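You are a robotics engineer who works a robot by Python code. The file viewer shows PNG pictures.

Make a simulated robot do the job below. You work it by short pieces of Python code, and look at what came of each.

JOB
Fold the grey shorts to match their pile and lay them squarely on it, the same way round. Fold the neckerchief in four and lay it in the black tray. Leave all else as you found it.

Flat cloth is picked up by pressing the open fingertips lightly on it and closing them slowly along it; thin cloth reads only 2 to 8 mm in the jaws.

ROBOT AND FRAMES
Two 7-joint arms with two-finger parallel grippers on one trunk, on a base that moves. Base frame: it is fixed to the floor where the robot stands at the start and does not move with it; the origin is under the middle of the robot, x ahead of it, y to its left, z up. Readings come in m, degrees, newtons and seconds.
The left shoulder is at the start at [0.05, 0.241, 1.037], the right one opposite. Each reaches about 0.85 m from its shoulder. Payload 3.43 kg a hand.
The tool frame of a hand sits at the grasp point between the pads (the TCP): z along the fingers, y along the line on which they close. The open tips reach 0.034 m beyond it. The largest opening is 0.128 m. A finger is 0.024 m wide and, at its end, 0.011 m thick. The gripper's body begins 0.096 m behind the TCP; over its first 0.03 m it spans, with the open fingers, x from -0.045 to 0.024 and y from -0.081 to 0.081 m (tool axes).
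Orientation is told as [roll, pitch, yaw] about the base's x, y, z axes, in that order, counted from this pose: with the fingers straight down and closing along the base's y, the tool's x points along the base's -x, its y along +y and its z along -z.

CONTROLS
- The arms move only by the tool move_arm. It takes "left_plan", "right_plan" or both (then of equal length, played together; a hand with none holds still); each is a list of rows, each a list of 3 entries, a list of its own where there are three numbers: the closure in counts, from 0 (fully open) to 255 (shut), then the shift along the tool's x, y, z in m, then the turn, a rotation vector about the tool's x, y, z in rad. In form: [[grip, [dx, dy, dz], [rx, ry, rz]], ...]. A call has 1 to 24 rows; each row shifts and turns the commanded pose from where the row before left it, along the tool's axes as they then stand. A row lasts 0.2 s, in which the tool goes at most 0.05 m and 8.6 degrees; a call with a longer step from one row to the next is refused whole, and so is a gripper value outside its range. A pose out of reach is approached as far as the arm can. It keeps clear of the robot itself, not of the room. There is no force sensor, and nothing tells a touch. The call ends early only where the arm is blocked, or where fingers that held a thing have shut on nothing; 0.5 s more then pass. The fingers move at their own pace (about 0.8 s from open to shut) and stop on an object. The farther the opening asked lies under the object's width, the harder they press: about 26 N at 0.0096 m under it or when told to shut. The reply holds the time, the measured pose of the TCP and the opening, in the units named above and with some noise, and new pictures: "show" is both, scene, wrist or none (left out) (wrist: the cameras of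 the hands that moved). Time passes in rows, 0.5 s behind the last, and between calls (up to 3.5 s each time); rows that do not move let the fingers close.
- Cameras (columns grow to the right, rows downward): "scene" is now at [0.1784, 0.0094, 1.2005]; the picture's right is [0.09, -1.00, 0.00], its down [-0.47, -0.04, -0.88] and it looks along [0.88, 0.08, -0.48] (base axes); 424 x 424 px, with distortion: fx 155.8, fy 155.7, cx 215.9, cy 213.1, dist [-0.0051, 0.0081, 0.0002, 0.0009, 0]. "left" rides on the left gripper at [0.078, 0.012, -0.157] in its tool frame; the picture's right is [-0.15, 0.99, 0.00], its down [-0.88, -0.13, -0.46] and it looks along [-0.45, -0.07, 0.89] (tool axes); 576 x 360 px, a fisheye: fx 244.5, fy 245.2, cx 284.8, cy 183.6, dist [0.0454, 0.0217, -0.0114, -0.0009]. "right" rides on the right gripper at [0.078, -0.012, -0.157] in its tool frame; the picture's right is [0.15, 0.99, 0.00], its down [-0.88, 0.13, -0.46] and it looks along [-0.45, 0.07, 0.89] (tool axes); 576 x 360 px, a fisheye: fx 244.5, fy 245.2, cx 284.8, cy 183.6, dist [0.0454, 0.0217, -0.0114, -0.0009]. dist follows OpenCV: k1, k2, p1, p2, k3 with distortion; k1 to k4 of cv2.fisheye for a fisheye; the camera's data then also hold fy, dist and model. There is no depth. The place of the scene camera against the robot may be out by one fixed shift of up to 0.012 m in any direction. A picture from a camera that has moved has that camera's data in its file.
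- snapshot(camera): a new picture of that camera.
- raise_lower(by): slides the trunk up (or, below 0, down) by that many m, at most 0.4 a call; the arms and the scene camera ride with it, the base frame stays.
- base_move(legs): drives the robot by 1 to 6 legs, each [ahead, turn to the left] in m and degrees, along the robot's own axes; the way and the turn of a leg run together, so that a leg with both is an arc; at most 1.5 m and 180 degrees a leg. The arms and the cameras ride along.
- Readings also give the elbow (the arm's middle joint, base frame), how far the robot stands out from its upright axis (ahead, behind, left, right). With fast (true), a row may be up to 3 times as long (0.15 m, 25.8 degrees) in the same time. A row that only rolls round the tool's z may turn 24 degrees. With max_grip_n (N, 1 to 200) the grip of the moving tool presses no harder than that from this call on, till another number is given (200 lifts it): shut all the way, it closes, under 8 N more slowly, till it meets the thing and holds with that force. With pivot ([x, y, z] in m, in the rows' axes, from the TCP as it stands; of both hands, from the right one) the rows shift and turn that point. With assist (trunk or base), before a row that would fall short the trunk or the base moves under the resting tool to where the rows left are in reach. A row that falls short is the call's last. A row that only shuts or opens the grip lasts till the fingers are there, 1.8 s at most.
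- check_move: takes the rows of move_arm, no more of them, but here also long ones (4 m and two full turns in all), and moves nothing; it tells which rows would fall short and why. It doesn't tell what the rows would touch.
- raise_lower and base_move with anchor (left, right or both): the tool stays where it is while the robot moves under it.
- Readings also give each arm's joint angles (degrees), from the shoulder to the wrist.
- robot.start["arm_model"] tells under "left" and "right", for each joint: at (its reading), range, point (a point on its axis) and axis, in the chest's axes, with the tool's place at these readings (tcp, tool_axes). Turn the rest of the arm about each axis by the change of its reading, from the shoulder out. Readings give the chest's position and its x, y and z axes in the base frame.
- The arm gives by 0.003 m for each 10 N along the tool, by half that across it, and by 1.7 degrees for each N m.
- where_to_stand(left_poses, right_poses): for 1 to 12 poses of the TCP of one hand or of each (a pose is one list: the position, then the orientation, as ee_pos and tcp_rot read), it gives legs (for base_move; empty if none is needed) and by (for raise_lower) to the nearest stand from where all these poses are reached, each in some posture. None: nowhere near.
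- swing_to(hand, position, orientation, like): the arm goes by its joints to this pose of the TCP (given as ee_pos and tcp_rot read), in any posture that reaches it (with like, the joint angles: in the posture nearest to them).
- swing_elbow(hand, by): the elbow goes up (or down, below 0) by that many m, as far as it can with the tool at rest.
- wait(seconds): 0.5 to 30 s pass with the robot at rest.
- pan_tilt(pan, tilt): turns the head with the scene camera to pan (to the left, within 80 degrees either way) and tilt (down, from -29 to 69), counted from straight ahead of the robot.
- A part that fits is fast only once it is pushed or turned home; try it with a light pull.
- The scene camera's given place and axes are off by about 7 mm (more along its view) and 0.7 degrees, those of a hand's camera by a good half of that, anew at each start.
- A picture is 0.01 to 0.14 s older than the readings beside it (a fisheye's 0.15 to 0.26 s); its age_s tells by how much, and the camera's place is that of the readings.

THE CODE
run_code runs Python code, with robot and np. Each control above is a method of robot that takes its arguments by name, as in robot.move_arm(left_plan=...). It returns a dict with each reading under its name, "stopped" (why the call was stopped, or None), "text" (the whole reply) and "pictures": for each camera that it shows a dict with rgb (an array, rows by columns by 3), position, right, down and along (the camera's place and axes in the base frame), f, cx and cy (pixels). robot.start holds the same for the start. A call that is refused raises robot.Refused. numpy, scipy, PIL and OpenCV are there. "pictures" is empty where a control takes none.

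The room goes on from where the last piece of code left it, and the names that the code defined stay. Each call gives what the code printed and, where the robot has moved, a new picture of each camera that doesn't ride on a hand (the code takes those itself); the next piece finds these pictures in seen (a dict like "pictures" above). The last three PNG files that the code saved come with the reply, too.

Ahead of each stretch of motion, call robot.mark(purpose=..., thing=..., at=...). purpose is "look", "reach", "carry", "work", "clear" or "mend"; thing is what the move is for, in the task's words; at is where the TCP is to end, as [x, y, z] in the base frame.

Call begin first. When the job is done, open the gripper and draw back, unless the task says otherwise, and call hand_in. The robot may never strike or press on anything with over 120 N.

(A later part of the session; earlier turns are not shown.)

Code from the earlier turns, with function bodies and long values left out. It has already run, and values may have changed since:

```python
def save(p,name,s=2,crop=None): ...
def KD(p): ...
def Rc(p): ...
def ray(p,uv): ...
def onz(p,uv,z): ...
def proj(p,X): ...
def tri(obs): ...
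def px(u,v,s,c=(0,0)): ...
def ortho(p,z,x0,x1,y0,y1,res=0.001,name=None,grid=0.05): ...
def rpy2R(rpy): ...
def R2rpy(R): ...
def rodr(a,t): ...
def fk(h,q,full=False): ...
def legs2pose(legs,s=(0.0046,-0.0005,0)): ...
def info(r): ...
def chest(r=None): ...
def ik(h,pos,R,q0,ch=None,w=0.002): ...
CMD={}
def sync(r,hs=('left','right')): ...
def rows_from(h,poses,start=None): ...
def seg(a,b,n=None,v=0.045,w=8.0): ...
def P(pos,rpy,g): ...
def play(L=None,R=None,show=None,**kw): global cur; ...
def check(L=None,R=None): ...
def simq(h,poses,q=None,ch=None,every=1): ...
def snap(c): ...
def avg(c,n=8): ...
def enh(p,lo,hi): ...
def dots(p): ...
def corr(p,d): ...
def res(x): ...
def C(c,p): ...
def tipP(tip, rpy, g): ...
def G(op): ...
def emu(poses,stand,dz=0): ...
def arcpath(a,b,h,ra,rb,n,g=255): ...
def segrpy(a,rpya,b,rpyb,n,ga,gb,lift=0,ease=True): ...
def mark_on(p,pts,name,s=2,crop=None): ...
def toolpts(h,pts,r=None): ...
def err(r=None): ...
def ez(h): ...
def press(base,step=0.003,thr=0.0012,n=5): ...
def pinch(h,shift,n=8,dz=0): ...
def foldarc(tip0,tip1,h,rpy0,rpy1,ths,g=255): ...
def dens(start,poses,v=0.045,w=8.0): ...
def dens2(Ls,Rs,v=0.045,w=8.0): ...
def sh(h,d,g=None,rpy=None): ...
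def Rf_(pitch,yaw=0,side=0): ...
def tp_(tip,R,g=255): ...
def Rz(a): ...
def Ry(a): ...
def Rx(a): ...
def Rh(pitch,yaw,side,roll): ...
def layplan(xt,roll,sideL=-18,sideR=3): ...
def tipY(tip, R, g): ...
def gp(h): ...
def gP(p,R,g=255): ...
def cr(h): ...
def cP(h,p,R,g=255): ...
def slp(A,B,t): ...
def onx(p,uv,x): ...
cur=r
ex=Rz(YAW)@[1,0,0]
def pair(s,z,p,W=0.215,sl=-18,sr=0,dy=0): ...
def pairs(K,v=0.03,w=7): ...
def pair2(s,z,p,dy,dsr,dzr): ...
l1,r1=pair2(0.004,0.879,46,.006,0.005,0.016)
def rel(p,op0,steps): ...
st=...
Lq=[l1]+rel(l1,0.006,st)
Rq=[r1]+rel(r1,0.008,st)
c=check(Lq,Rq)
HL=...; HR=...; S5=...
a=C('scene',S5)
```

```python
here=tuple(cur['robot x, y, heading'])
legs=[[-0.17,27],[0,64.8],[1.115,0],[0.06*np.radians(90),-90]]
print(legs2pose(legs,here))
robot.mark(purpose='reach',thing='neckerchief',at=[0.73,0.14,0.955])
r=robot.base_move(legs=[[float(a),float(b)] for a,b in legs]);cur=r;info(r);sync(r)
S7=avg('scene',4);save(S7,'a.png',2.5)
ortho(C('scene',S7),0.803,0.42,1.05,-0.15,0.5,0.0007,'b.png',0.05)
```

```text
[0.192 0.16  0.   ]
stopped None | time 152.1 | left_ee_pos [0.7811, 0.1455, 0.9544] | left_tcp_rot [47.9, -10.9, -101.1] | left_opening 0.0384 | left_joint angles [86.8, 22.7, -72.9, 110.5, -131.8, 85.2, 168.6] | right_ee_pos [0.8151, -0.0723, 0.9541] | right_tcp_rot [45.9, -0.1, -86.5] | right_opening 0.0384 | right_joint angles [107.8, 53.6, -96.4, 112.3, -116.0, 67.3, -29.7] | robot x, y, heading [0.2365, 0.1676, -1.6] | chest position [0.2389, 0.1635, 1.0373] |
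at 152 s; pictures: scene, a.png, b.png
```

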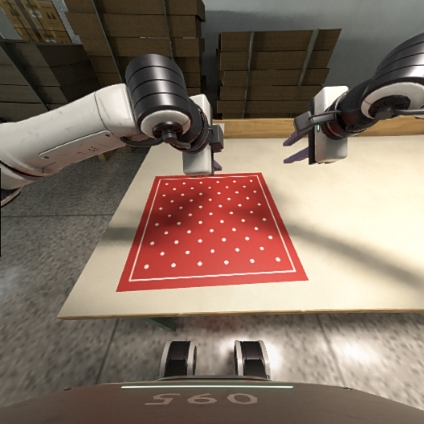

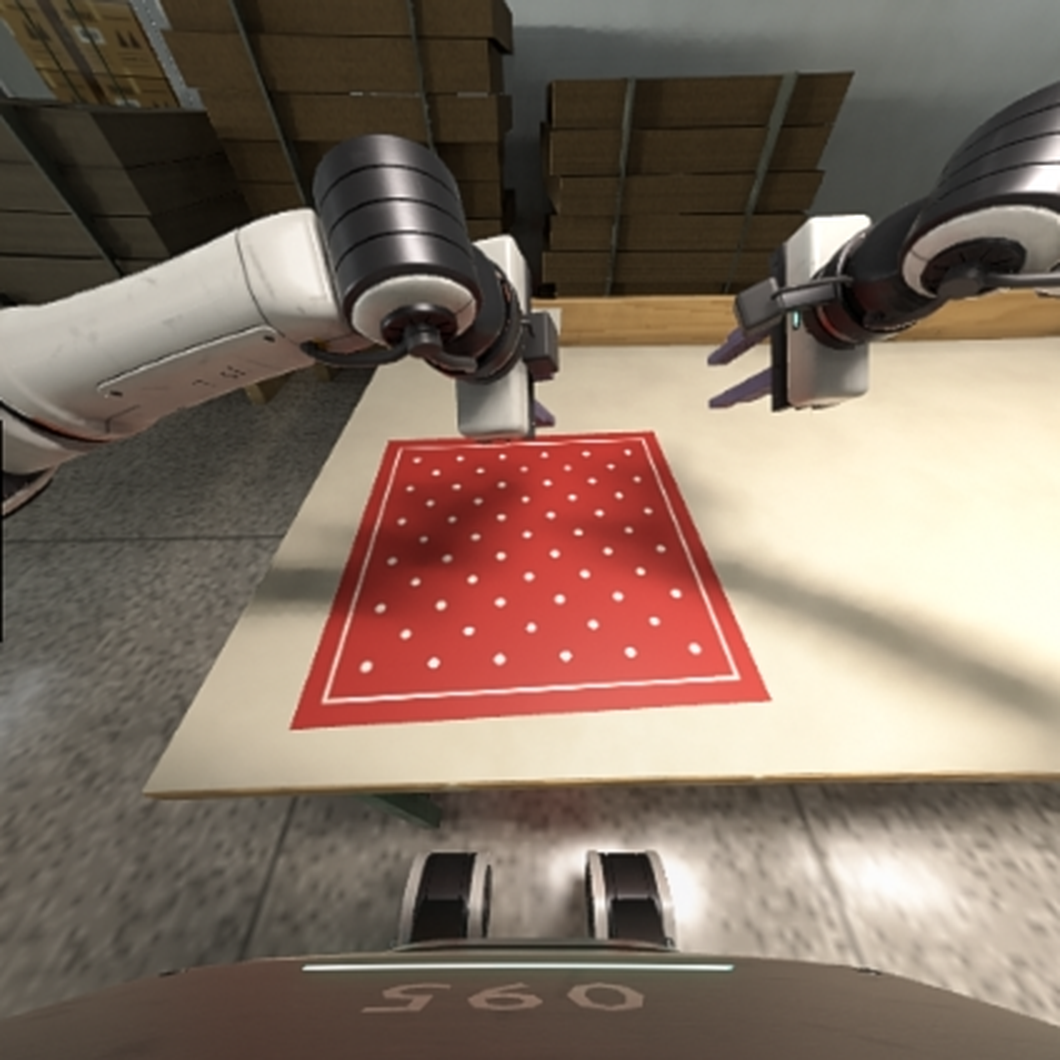

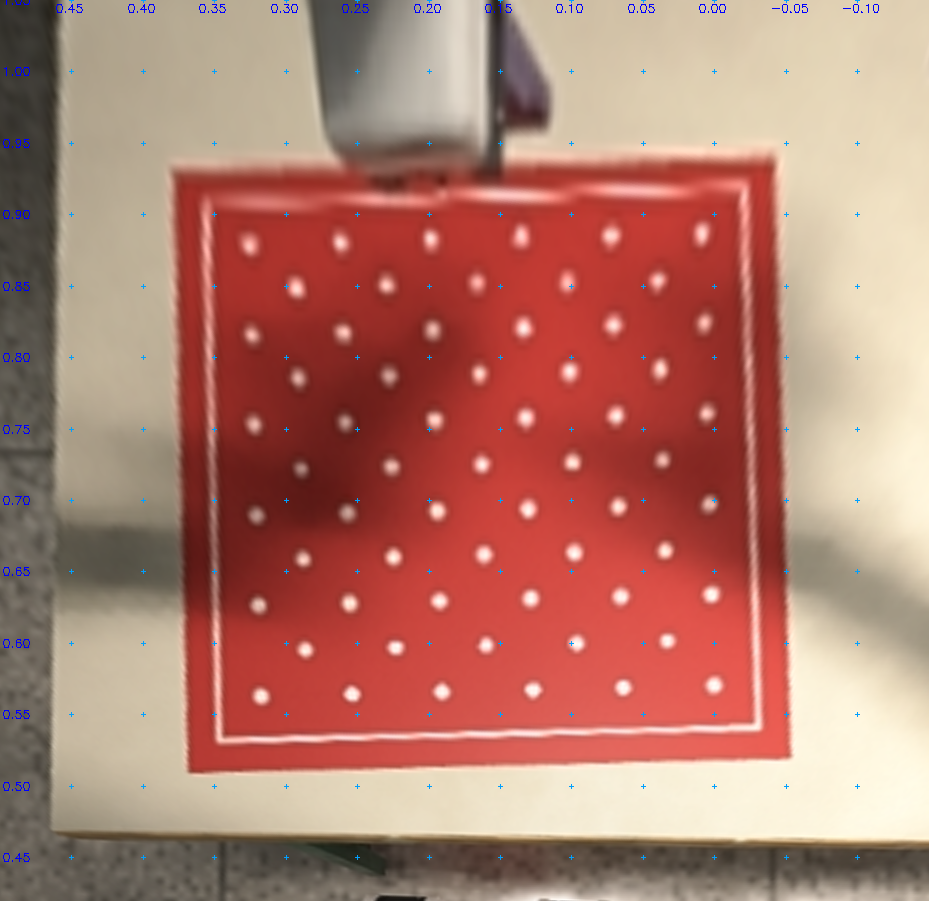

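```python
OP=0.046;KY=1.5;ZK=0.801
kx=Rz(KY)@[1,0,0];ky=Rz(KY)@[0,1,0];KC=np.array([0.725,0.163,ZK])
La=KC+0.007*kx+0.195*ky;Ra=KC+0.007*kx-0.195*ky
RLk,RRk=Rh(0,KY,0,270),Rh(0,KY,0,-90)
Lq=seg(CMD['left'],tipP(La+[0,0,0.03],RLk,G(OP)),8);Rq=seg(CMD['right'],tipP(Ra+[0,0,0.03],RRk,G(OP)),8)
c=check(Lq,Rq)
if 'every row' in c['text']:
    robot.mark(purpose='reach',thing='neckerchief, middles of the side edges',at=[float(v) for v in tipP(Ra,RRk,0)[0]])
    r=play(Lq,Rq);err()
    HR=avg('right',3);HL=avg('left',3)
    ortho(HL,ZK,0.49,0.96,0.25,0.42,0.0005,'a.png',0.02);ortho(HR,ZK,0.49,0.96,-0.1,0.07,0.0005,'b.png',0.02)
    print(La,Ra)
```

```text
every row is in reach
stopped None | time 154.5 | left_ee_pos [0.7263, 0.3581, 0.865] | left_tcp_rot [0.2, -0.2, -88.6] | left_opening 0.0464 | left_joint angles [88.1, 42.1, -75.8, 96.4, -90.0, 102.8, 147.2] | right_ee_pos [0.7367, -0.0314, 0.8655] | right_tcp_rot [-0.1, 0.1, -88.5] | right_opening 0.0445 | right_joint angles [103.6, 35.9, -97.7, 89.2, -78.9, 90.5, -40.5] | robot x, y, heading [0.2365, 0.1676, -1.6] | chest position [0.239, 0.1634, 1.0364] | 
    left meas-cmd mm [-0.6 -0.  -0. ] rot [-0.2 -0.2 -0.1] open 0.0464
    right meas-cmd mm [-0.4  0.3  0.5] rot [0.1 0.1 0. ] open 0.0445
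[0.7268931  0.35811642 0.801     ] [ 0.73710211 -0.03174994  0.801     ]
at 155 s; pictures: scene, a.png, b.png
```

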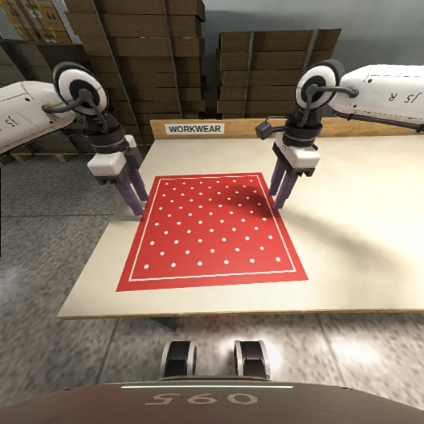

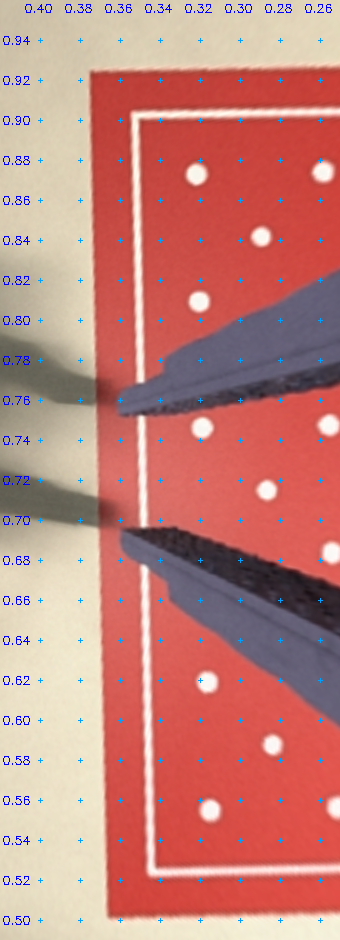

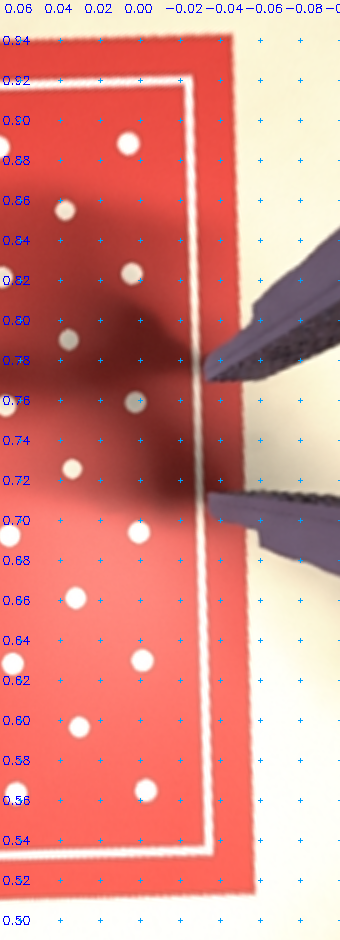

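```python
La=np.array([0.722,0.356,ZK]);Ra=np.array([0.732,-0.035,ZK])
ds=(0.015,0.005,-0.002)
r=play([tipP(La+[0,0,z],RLk,G(OP)) for z in ds],[tipP(Ra+[0,0,z],RRk,G(OP)) for z in ds]);err()
dzl=float(np.clip(ez('left')-0.002,-0.002,0));dzr=float(np.clip(ez('right')-0.0025,-0.002,0));print(dzl,dzr)
robot.mark(purpose='work',thing='neckerchief, first fold',at=[0.732,-0.035,0.835])
r=play(pinch('left',[0,-0.0008,0],7,dzl),pinch('right',[0,0.0008,0],7,dzr));err()
HR=snap('right');HL=snap('left');S5=avg('scene',2)
save(S5,'a.png',4,(80,130,340,320));save(HR,'b.png',2);save(HL,'c.png',2)
```

```text
stopped None | time 155.6 | left_ee_pos [0.7215, 0.3562, 0.8353] | left_tcp_rot [0.2, -0.2, -88.6] | left_opening 0.0464 | left_joint angles [84.9, 42.9, -77.0, 98.4, -92.3, 99.7, 148.0] | right_ee_pos [0.7318, -0.0349, 0.8351] | right_tcp_rot [0.1, 0.1, -88.6] | right_opening 0.0445 | right_joint angles [100.7, 37.3, -98.9, 91.7, -81.6, 87.3, -39.6] | robot x, y, heading [0.2365, 0.1676, -1.6] | chest position [0.2385, 0.1633, 1.0366] | 
    left meas-cmd mm [-0.5  0.2  2.3] rot [-0.2 -0.2 -0.1] open 0.0464
    right meas-cmd mm [-0.2  0.1  2.1] rot [ 0.1 -0.1 -0.1] open 0.0445
0.0 -0.0004000000000001203
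stopped None | time 158.9 | left_ee_pos [0.7221, 0.3555, 0.8353] | left_tcp_rot [0.0, -0.2, -88.6] | left_opening 0.0 | left_joint angles [84.9, 42.7, -77.0, 98.0, -92.2, 99.8, 147.8] | right_ee_pos [0.7319, -0.0345, 0.8351] | right_tcp_rot [-0.1, 0.1, -88.5] | right_opening 0.0 | right_joint angles [100.6, 37.1, -98.9, 91.4, -81.4, 87.5, -39.8] | robot x, y, heading [0.2365, 0.1676, -1.6] | chest position [0.2384, 0.1633, 1.0364] | 
    left meas-cmd mm [0.1 0.3 2.3] rot [-0.2 -0.  -0.1] open 0.0
    right meas-cmd mm [-0.1 -0.3  2.5] rot [0.1 0.1 0. ] open 0.0
at 159 s; pictures: scene, a.png, b.png, c.png
```

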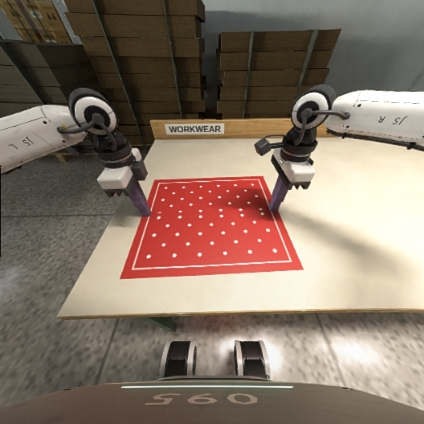

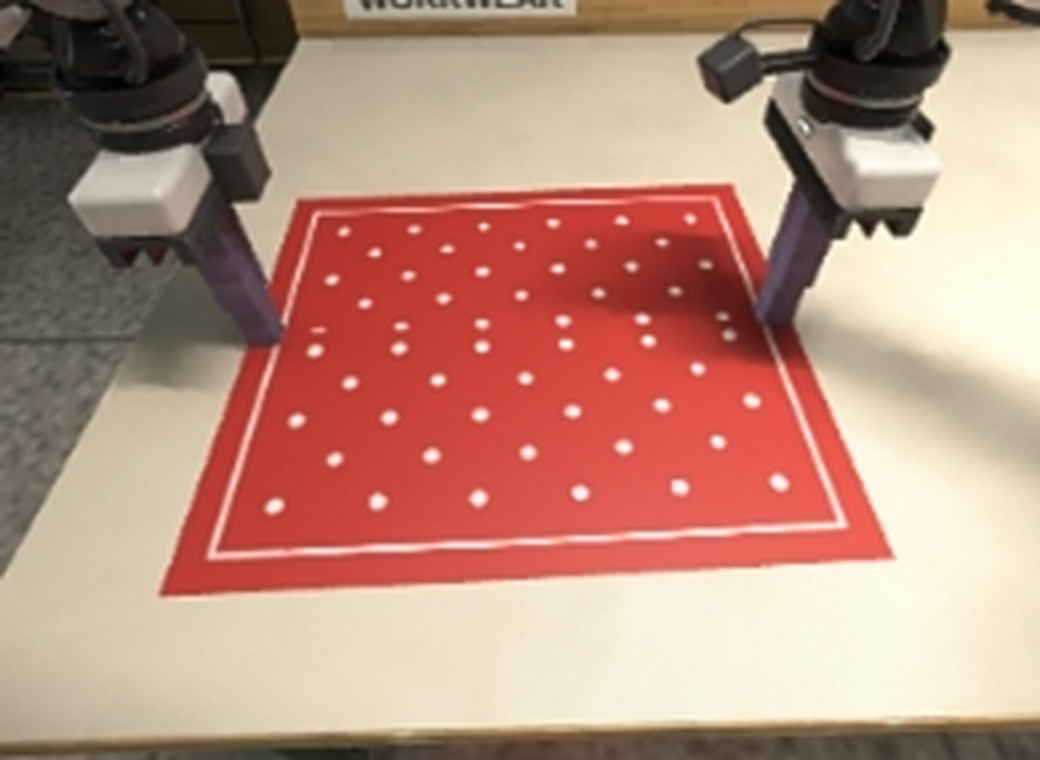

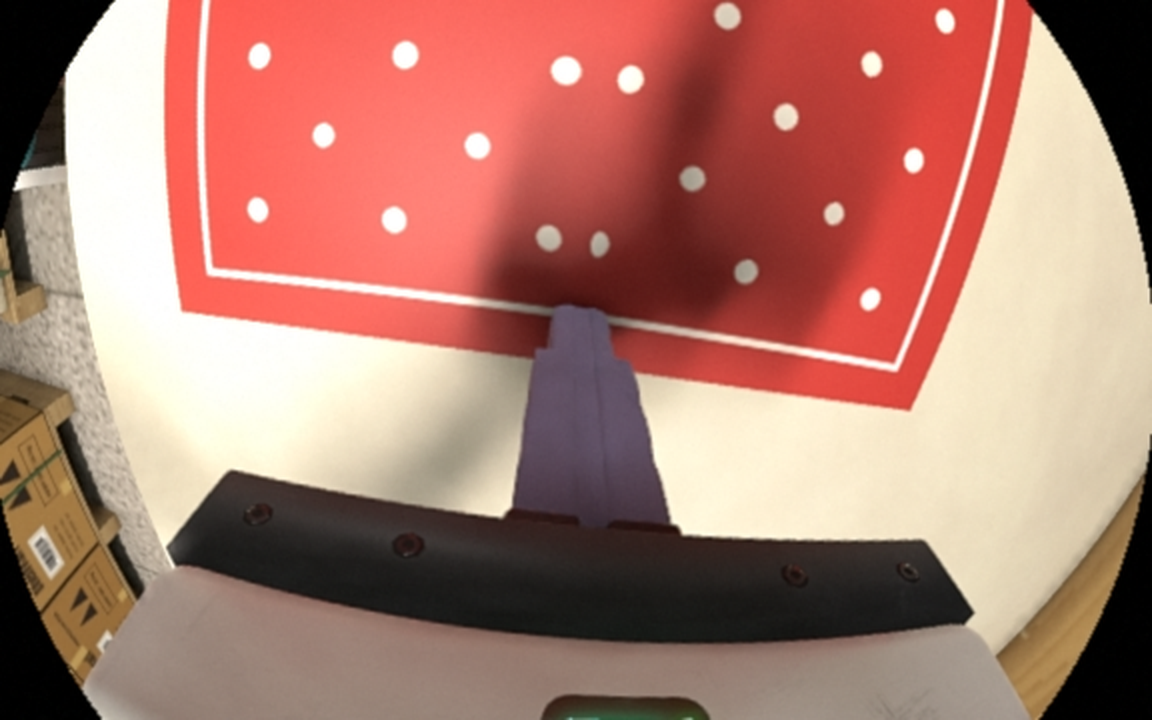

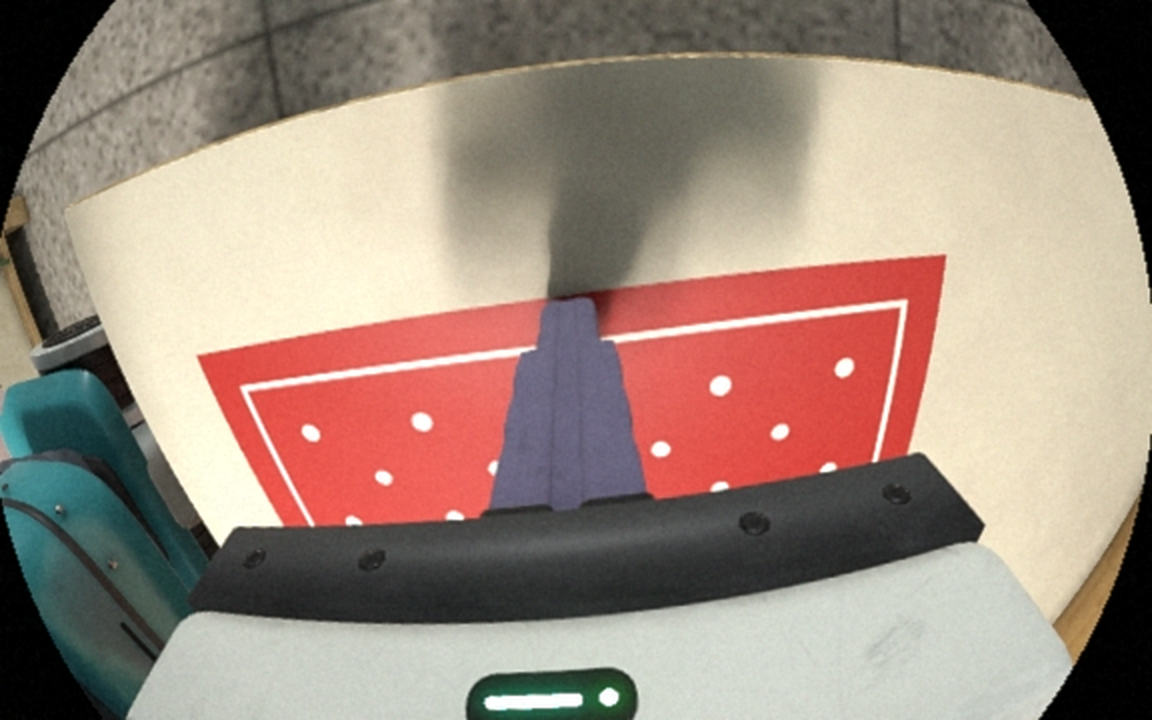

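```python
zs=(0.008,0.02,0.036)
r=play([sh('left',[0,-0.001,z]) for z in zs],[sh('right',[0,0.001,z]) for z in zs]);err()
HR=snap('right');HL=snap('left');S5=avg('scene',2)
save(S5,'a.png',4,(80,130,340,320));save(HR,'b.png',2);save(HL,'c.png',2)
```

```text
stopped None | time 160.0 | left_ee_pos [0.7223, 0.3544, 0.8689] | left_tcp_rot [-0.2, -0.2, -88.6] | left_opening 0.0 | left_joint angles [88.2, 41.7, -75.2, 96.8, -89.4, 103.6, 148.1] | right_ee_pos [0.7318, -0.0335, 0.8687] | right_tcp_rot [-0.2, 0.0, -88.5] | right_opening 0.0 | right_joint angles [103.5, 36.7, -96.9, 90.4, -79.0, 91.3, -40.1] | robot x, y, heading [0.2365, 0.1676, -1.6] | chest position [0.2391, 0.1634, 1.0363] | 
    left meas-cmd mm [ 0.3  0.2 -0.1] rot [-0.2  0.2 -0.1] open 0.0
    right meas-cmd mm [-0.2 -0.3  0.1] rot [-0.   0.2 -0. ] open 0.0
at 160 s; pictures: scene, a.png, b.png, c.png
```

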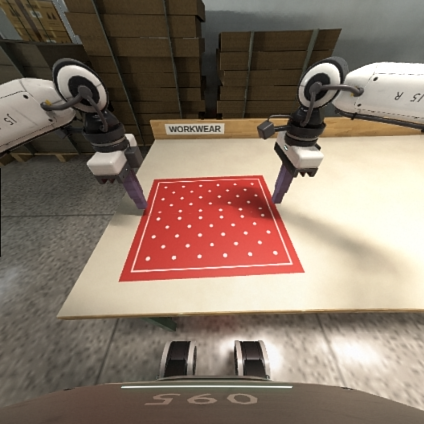

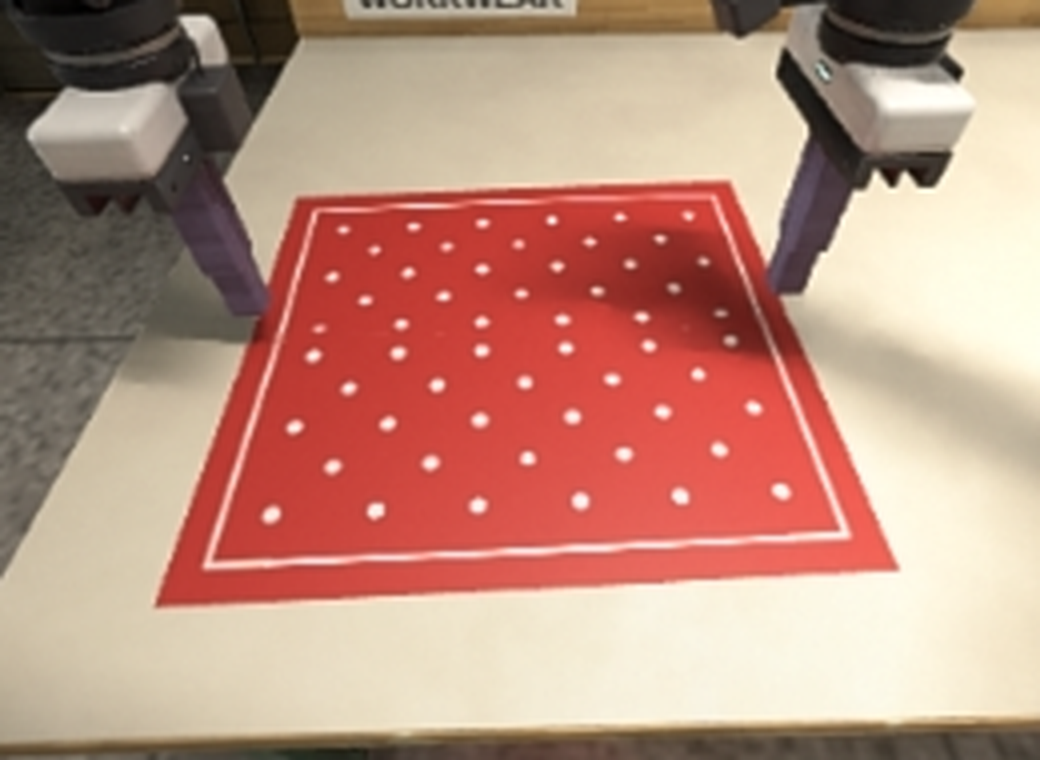

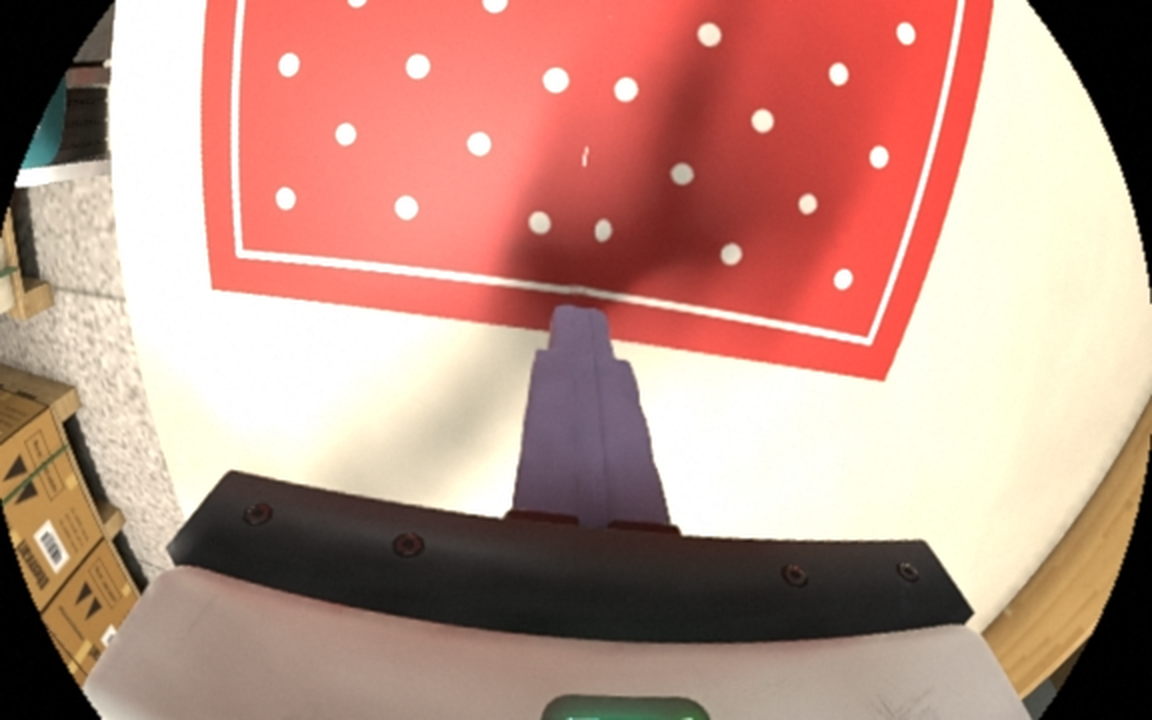

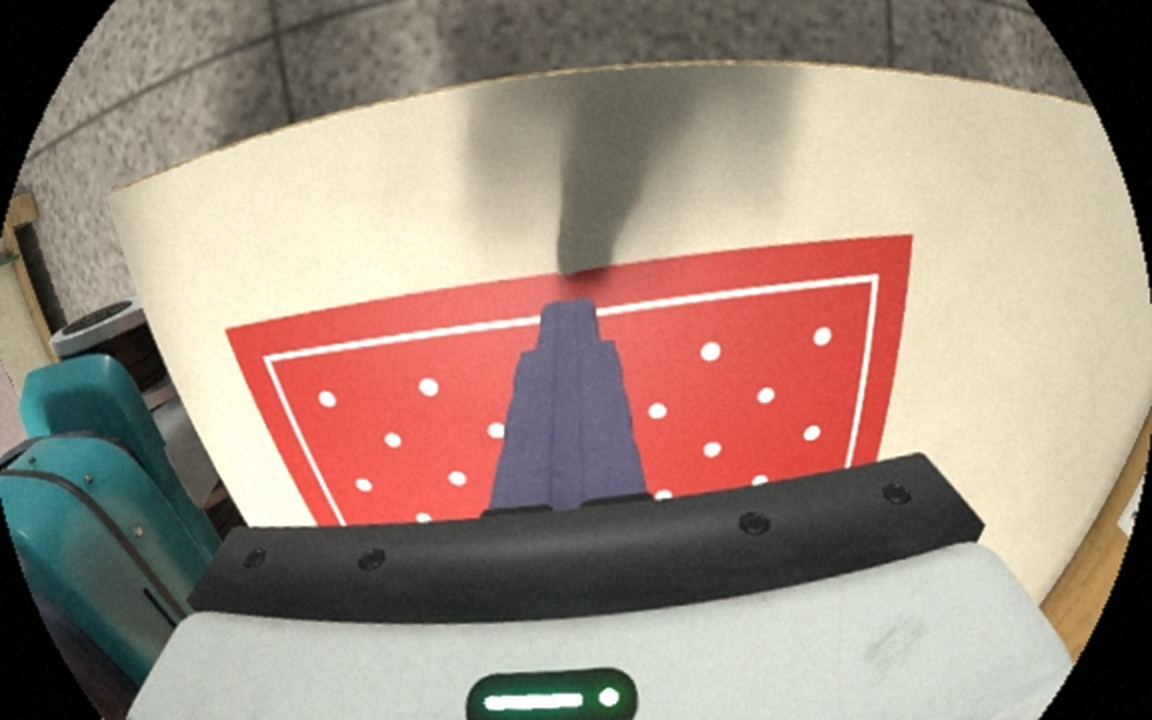

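```python
HR=avg('right',10);HL=avg('left',10);S5=avg('scene',8)
ortho(HR,ZK,0.66,0.80,-0.07,0.13,0.0002,'a.png',0.02)
save(HR,'b.png',7,(230,0,370,160))
ortho(C('scene',S5),0.803,0.42,1.05,-0.15,0.5,0.0007,'c.png',0.05)
```

```text
at 160 s; pictures: a.png, b.png, c.png
```

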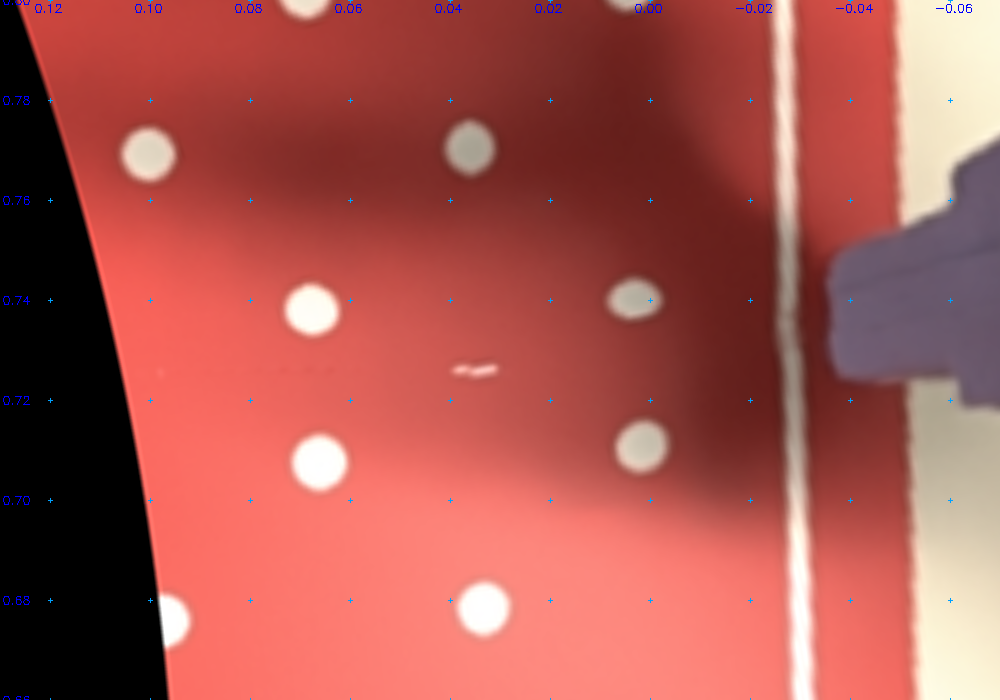

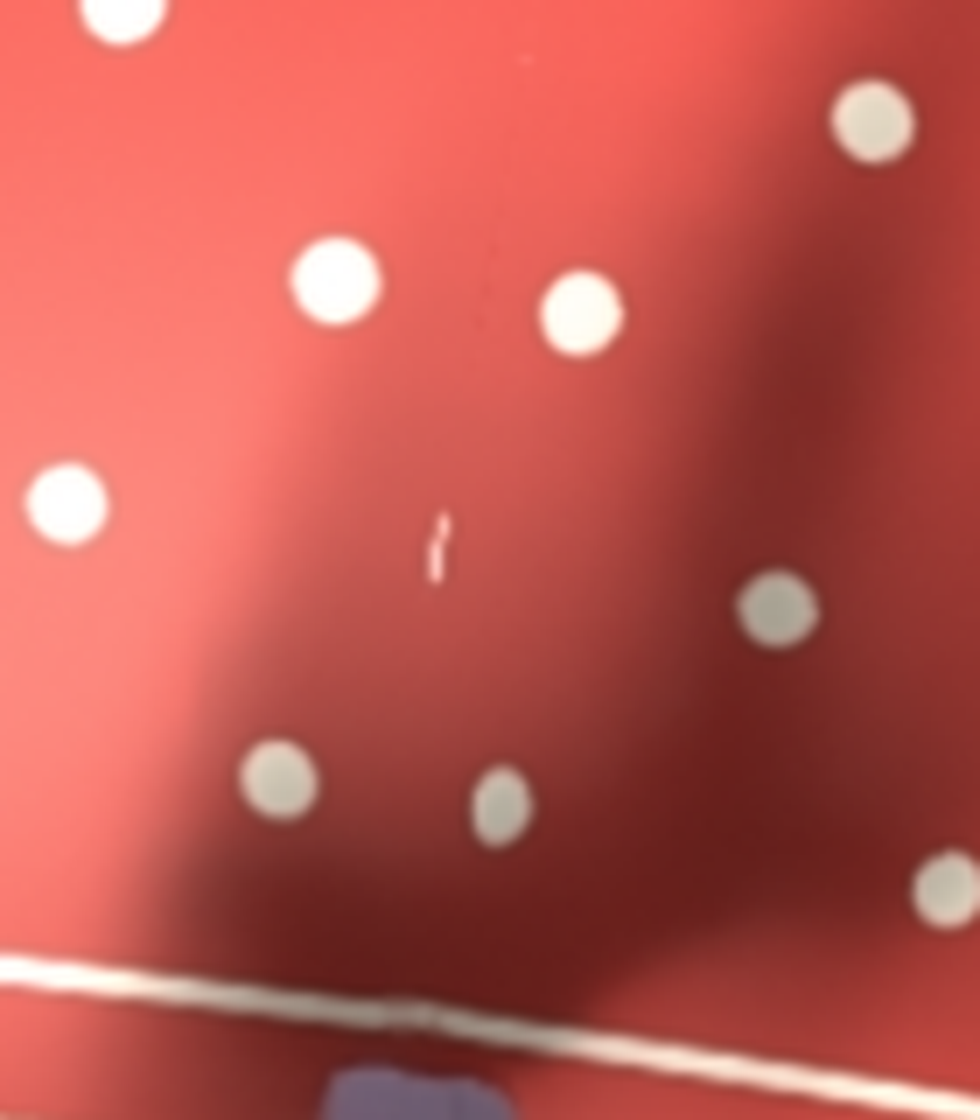

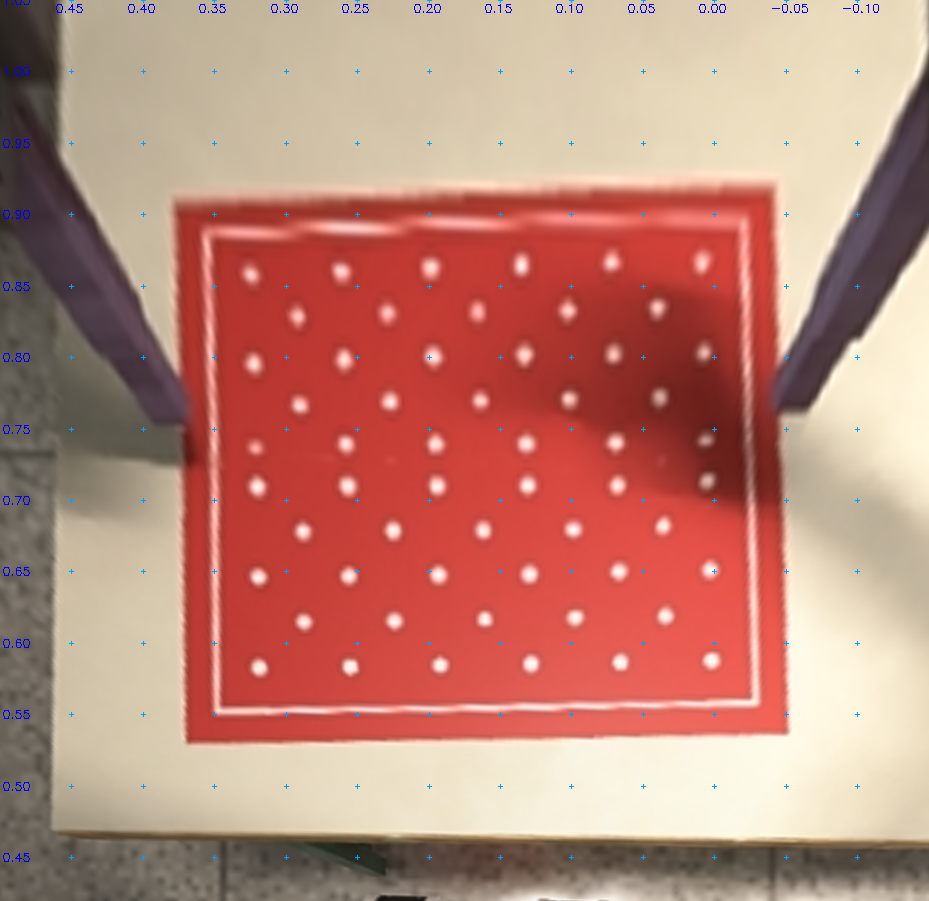

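```python
robot.mark(purpose='mend',thing='neckerchief, grip anew with a wider pinch',at=[0.731,-0.033,0.835])
La=np.array([0.729,0.354,ZK]);Ra=np.array([0.731,-0.033,ZK])
ds=(0.03,0.02,0.01,0.003,-0.001)
Lq=[tipP(La+[0,0,z],RLk,G(o)) for z,o in zip(ds,(0.04,0.085,0.085,0.085,0.085))];Rq=[tipP(Ra+[0,0,z],RRk,G(o)) for z,o in zip(ds,(0.04,0.085,0.085,0.085,0.085))]
r=play(Lq,Rq);err()
def grow(h,ops,dz=0.0):
    p,R,g=CMD[h];return [[p+[0,0,dz+0.00005*(-1)**i],R,G(o)] for i,o in enumerate(ops)]
ops=(0.093,0.101,0.109,0.118)
r=play(grow('left',ops),grow('right',ops));err()
HR=snap('right');S5=avg('scene',2);save(HR,'a.png',2)
ortho(C('scene',S5),0.803,0.42,1.05,-0.15,0.5,0.0007,'b.png',0.05)
```

```text
stopped None | time 161.2 | left_ee_pos [0.7288, 0.3538, 0.8354] | left_tcp_rot [0.2, 0.1, -88.6] | left_opening 0.0847 | left_joint angles [85.0, 41.6, -76.9, 96.4, -92.9, 100.0, 147.2] | right_ee_pos [0.7307, -0.0332, 0.8352] | right_tcp_rot [-0.1, 0.1, -88.5] | right_opening 0.0847 | right_joint angles [100.2, 37.2, -98.2, 91.8, -81.8, 87.8, -39.4] | robot x, y, heading [0.2365, 0.1676, -1.6] | chest position [0.2386, 0.1634, 1.0365] | 
    left meas-cmd mm [-0.2 -0.2  1.4] rot [ 0.1 -0.2 -0.1] open 0.0847
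    right meas-cmd mm [-0.3 -0.2  1.2] rot [0.1 0.1 0. ] open 0.0847
stopped None | time 163.0 | left_ee_pos [0.7292, 0.3536, 0.8353] | left_tcp_rot [0.0, -0.1, -88.6] | left_opening 0.1182 | left_joint angles [84.9, 41.5, -76.9, 96.1, -92.7, 100.0, 147.1] | right_ee_pos [0.7307, -0.033, 0.8351] | right_tcp_rot [0.0, 0.2, -88.5] | right_opening 0.1178 | right_joint angles [100.2, 37.3, -98.1, 91.9, -81.8, 87.7, -39.3] | robot x, y, heading [0.2365, 0.1676, -1.6] | chest position [0.2386, 0.1634, 1.0364] | 
    left meas-cmd mm [ 0.2 -0.4  1.3] rot [-0.1 -0.  -0.1] open 0.1182
    right meas-cmd mm [-0.3  0.   1.1] rot [ 0.2  0.  -0. ] open 0.1178
at 163 s; pictures: scene, a.png, b.png
```

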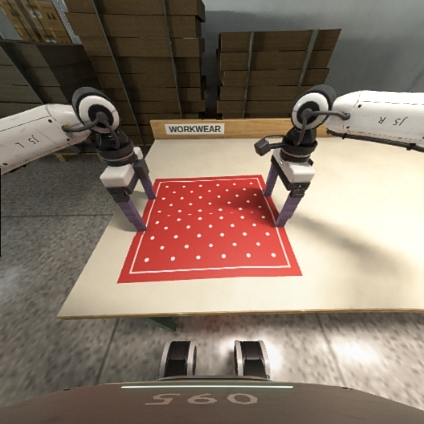

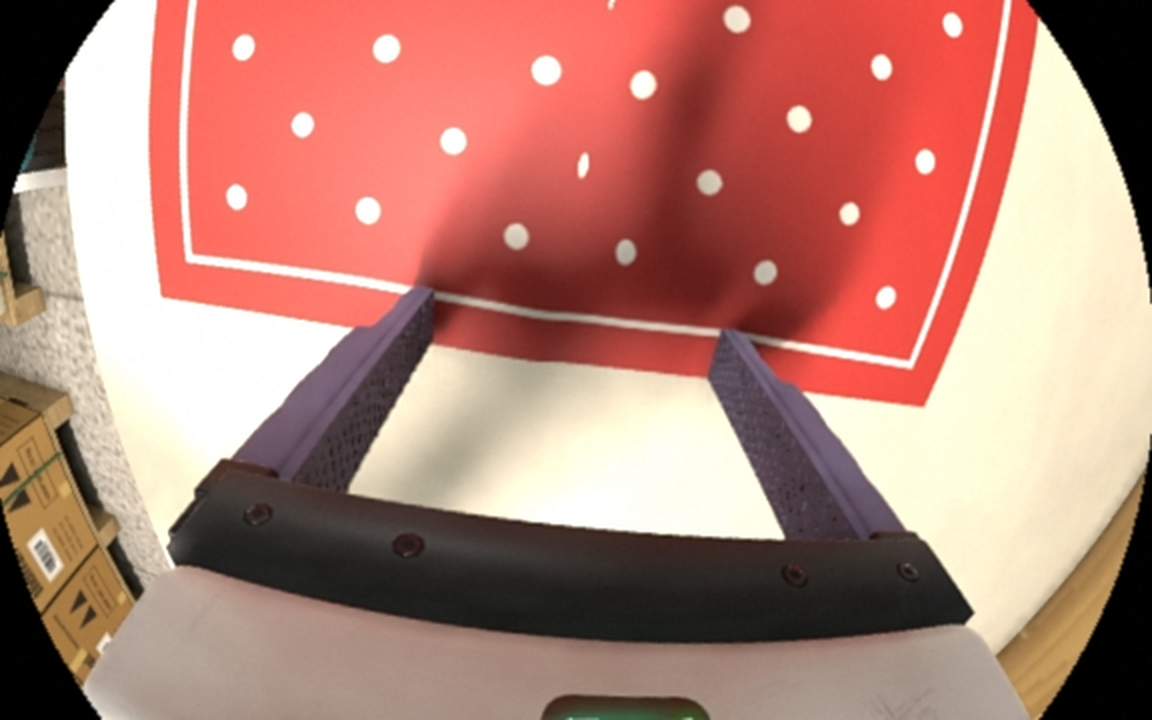

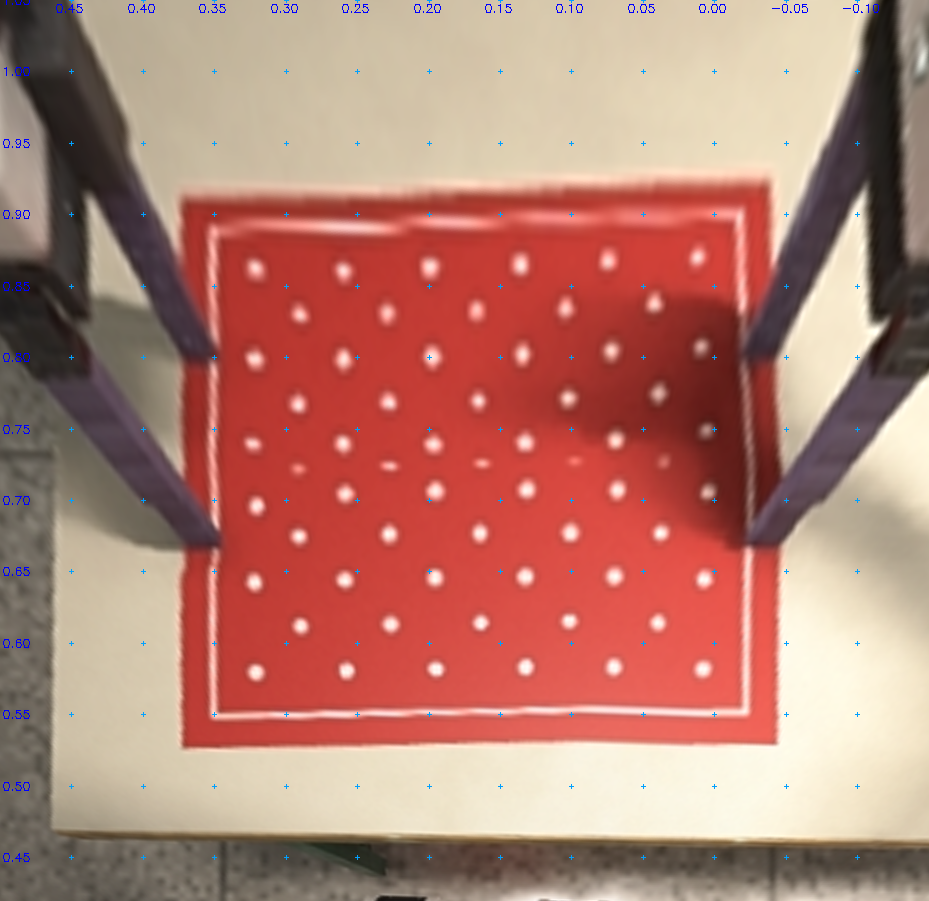

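```python
ops=np.arange(0.114,0.077,-0.004)
r=play(grow('left',ops,-0.0005),grow('right',ops,-0.0005));err()
HR=snap('right');HL=snap('left');S5=avg('scene',2);save(HR,'a.png',2);save(HL,'b.png',2);save(S5,'c.png',4,(80,130,340,320))
```

```text
stopped None | time 195.4 | left_ee_pos [0.7283, 0.3537, 0.8353] | left_tcp_rot [0.1, -0.2, -88.5] | left_opening 0.0779 | left_joint angles [84.9, 41.7, -76.8, 96.4, -92.7, 100.0, 147.2] | right_ee_pos [0.7309, -0.0328, 0.8351] | right_tcp_rot [0.0, 0.2, -88.6] | right_opening 0.0783 | right_joint angles [100.1, 37.2, -98.0, 91.9, -81.9, 87.7, -39.2] | robot x, y, heading [0.2365, 0.1676, -1.6] | chest position [0.2386, 0.1634, 1.0364] | 
    left meas-cmd mm [-0.7 -0.3  1.9] rot [-0.2 -0.1  0. ] open 0.0779
    right meas-cmd mm [-0.1  0.2  1.7] rot [ 0.2  0.  -0.1] open 0.0783
at 195 s; pictures: scene, a.png, b.png, c.png
```

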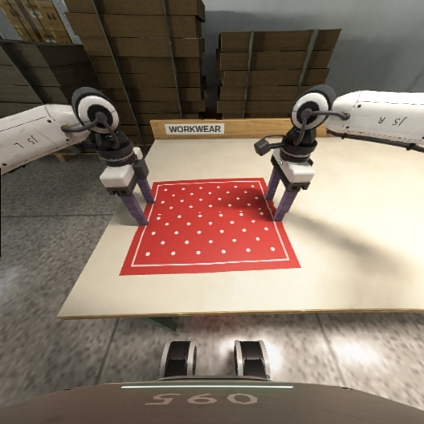

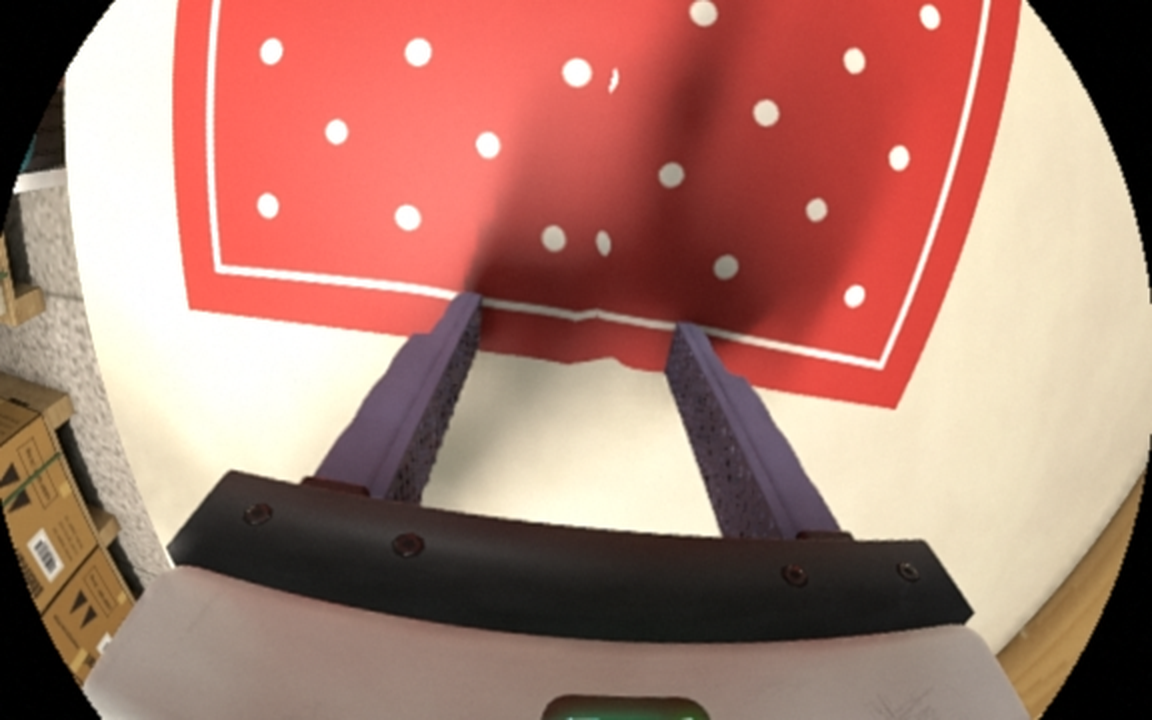

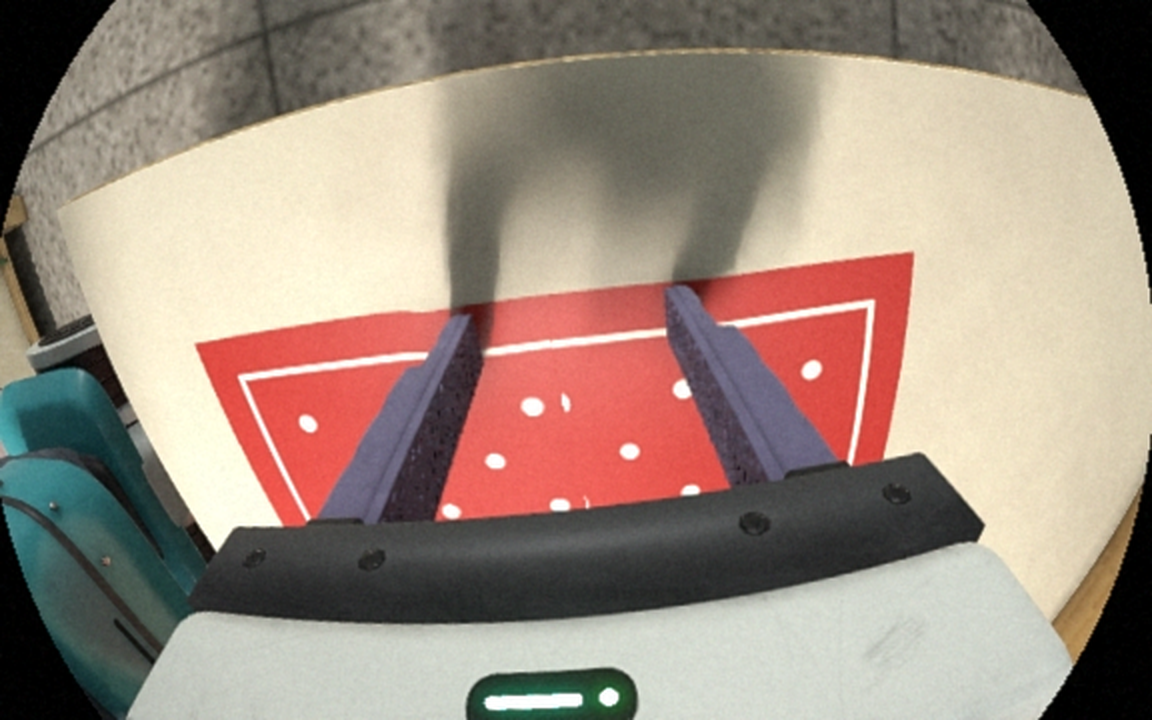

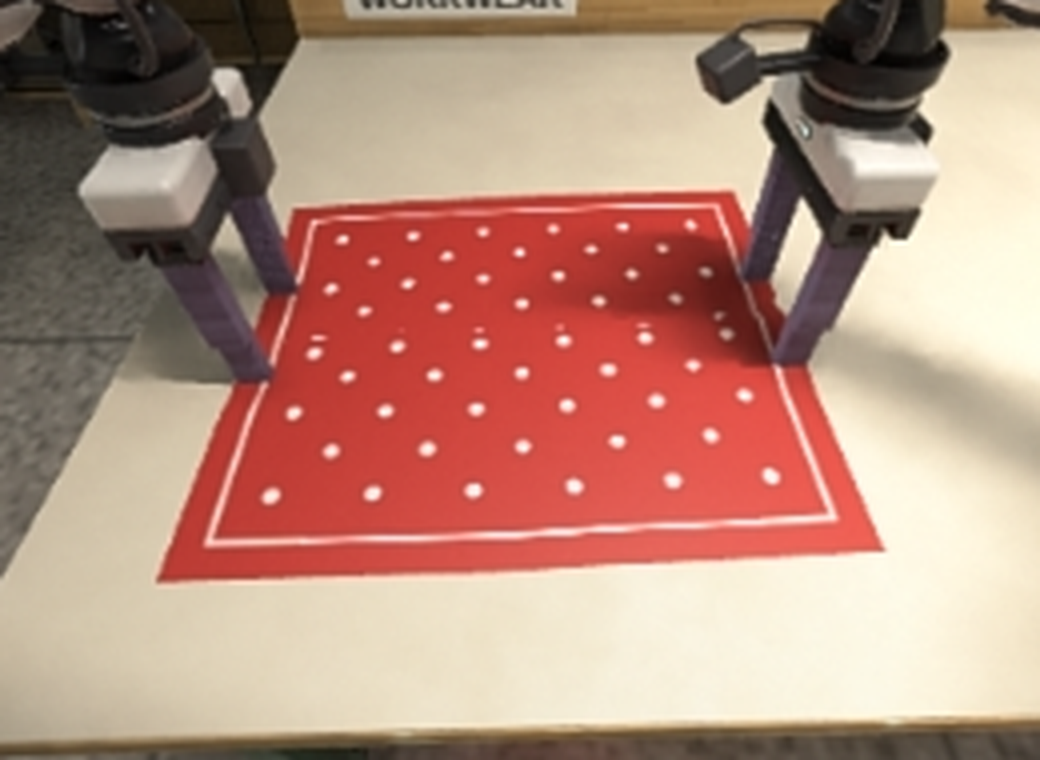

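```python
ortho(HL,0.800,0.5,0.96,0.30,0.52,0.0005,'a.png',0.02)
print(onz(HL,[px(650,48,2),px(500,64,2),px(800,52,2)],0.80).round(4))
```

```text
[[0.77   0.4612 0.8   ]
 [0.7148 0.4617 0.8   ]
 [0.8291 0.4588 0.8   ]]
at 195 s; pictures: a.png
```

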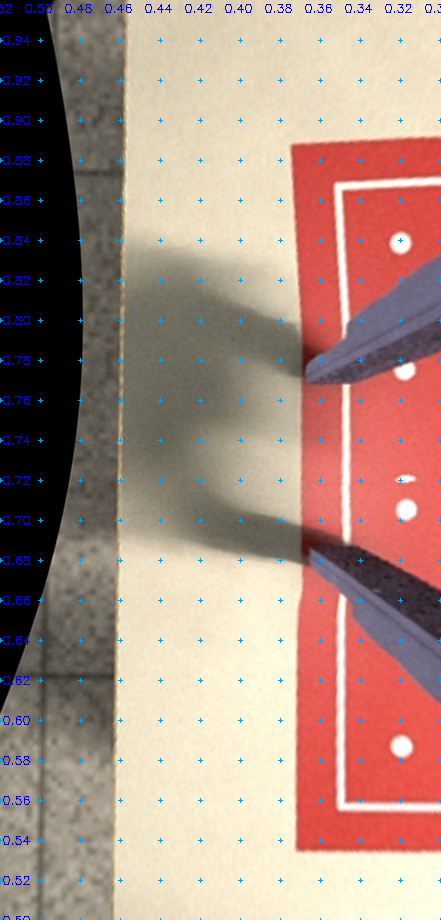

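```python
print({h:(np.round(CMD[h][0],4),CMD[h][2]) for h in CMD})
ps=avg('scene',4); pl=avg('left',4); pr=avg('right',4)
save(ps,'s.png',2); save(pl,'l.png',2); save(pr,'r.png',2)
```

```text
{'left': (array([0.729 , 0.354 , 0.8334]), np.float64(99.60937500000006)), 'right': (array([ 0.731 , -0.033 ,  0.8334]), np.float64(99.60937500000006))}
at 195 s; pictures: s.png, l.png, r.png
```

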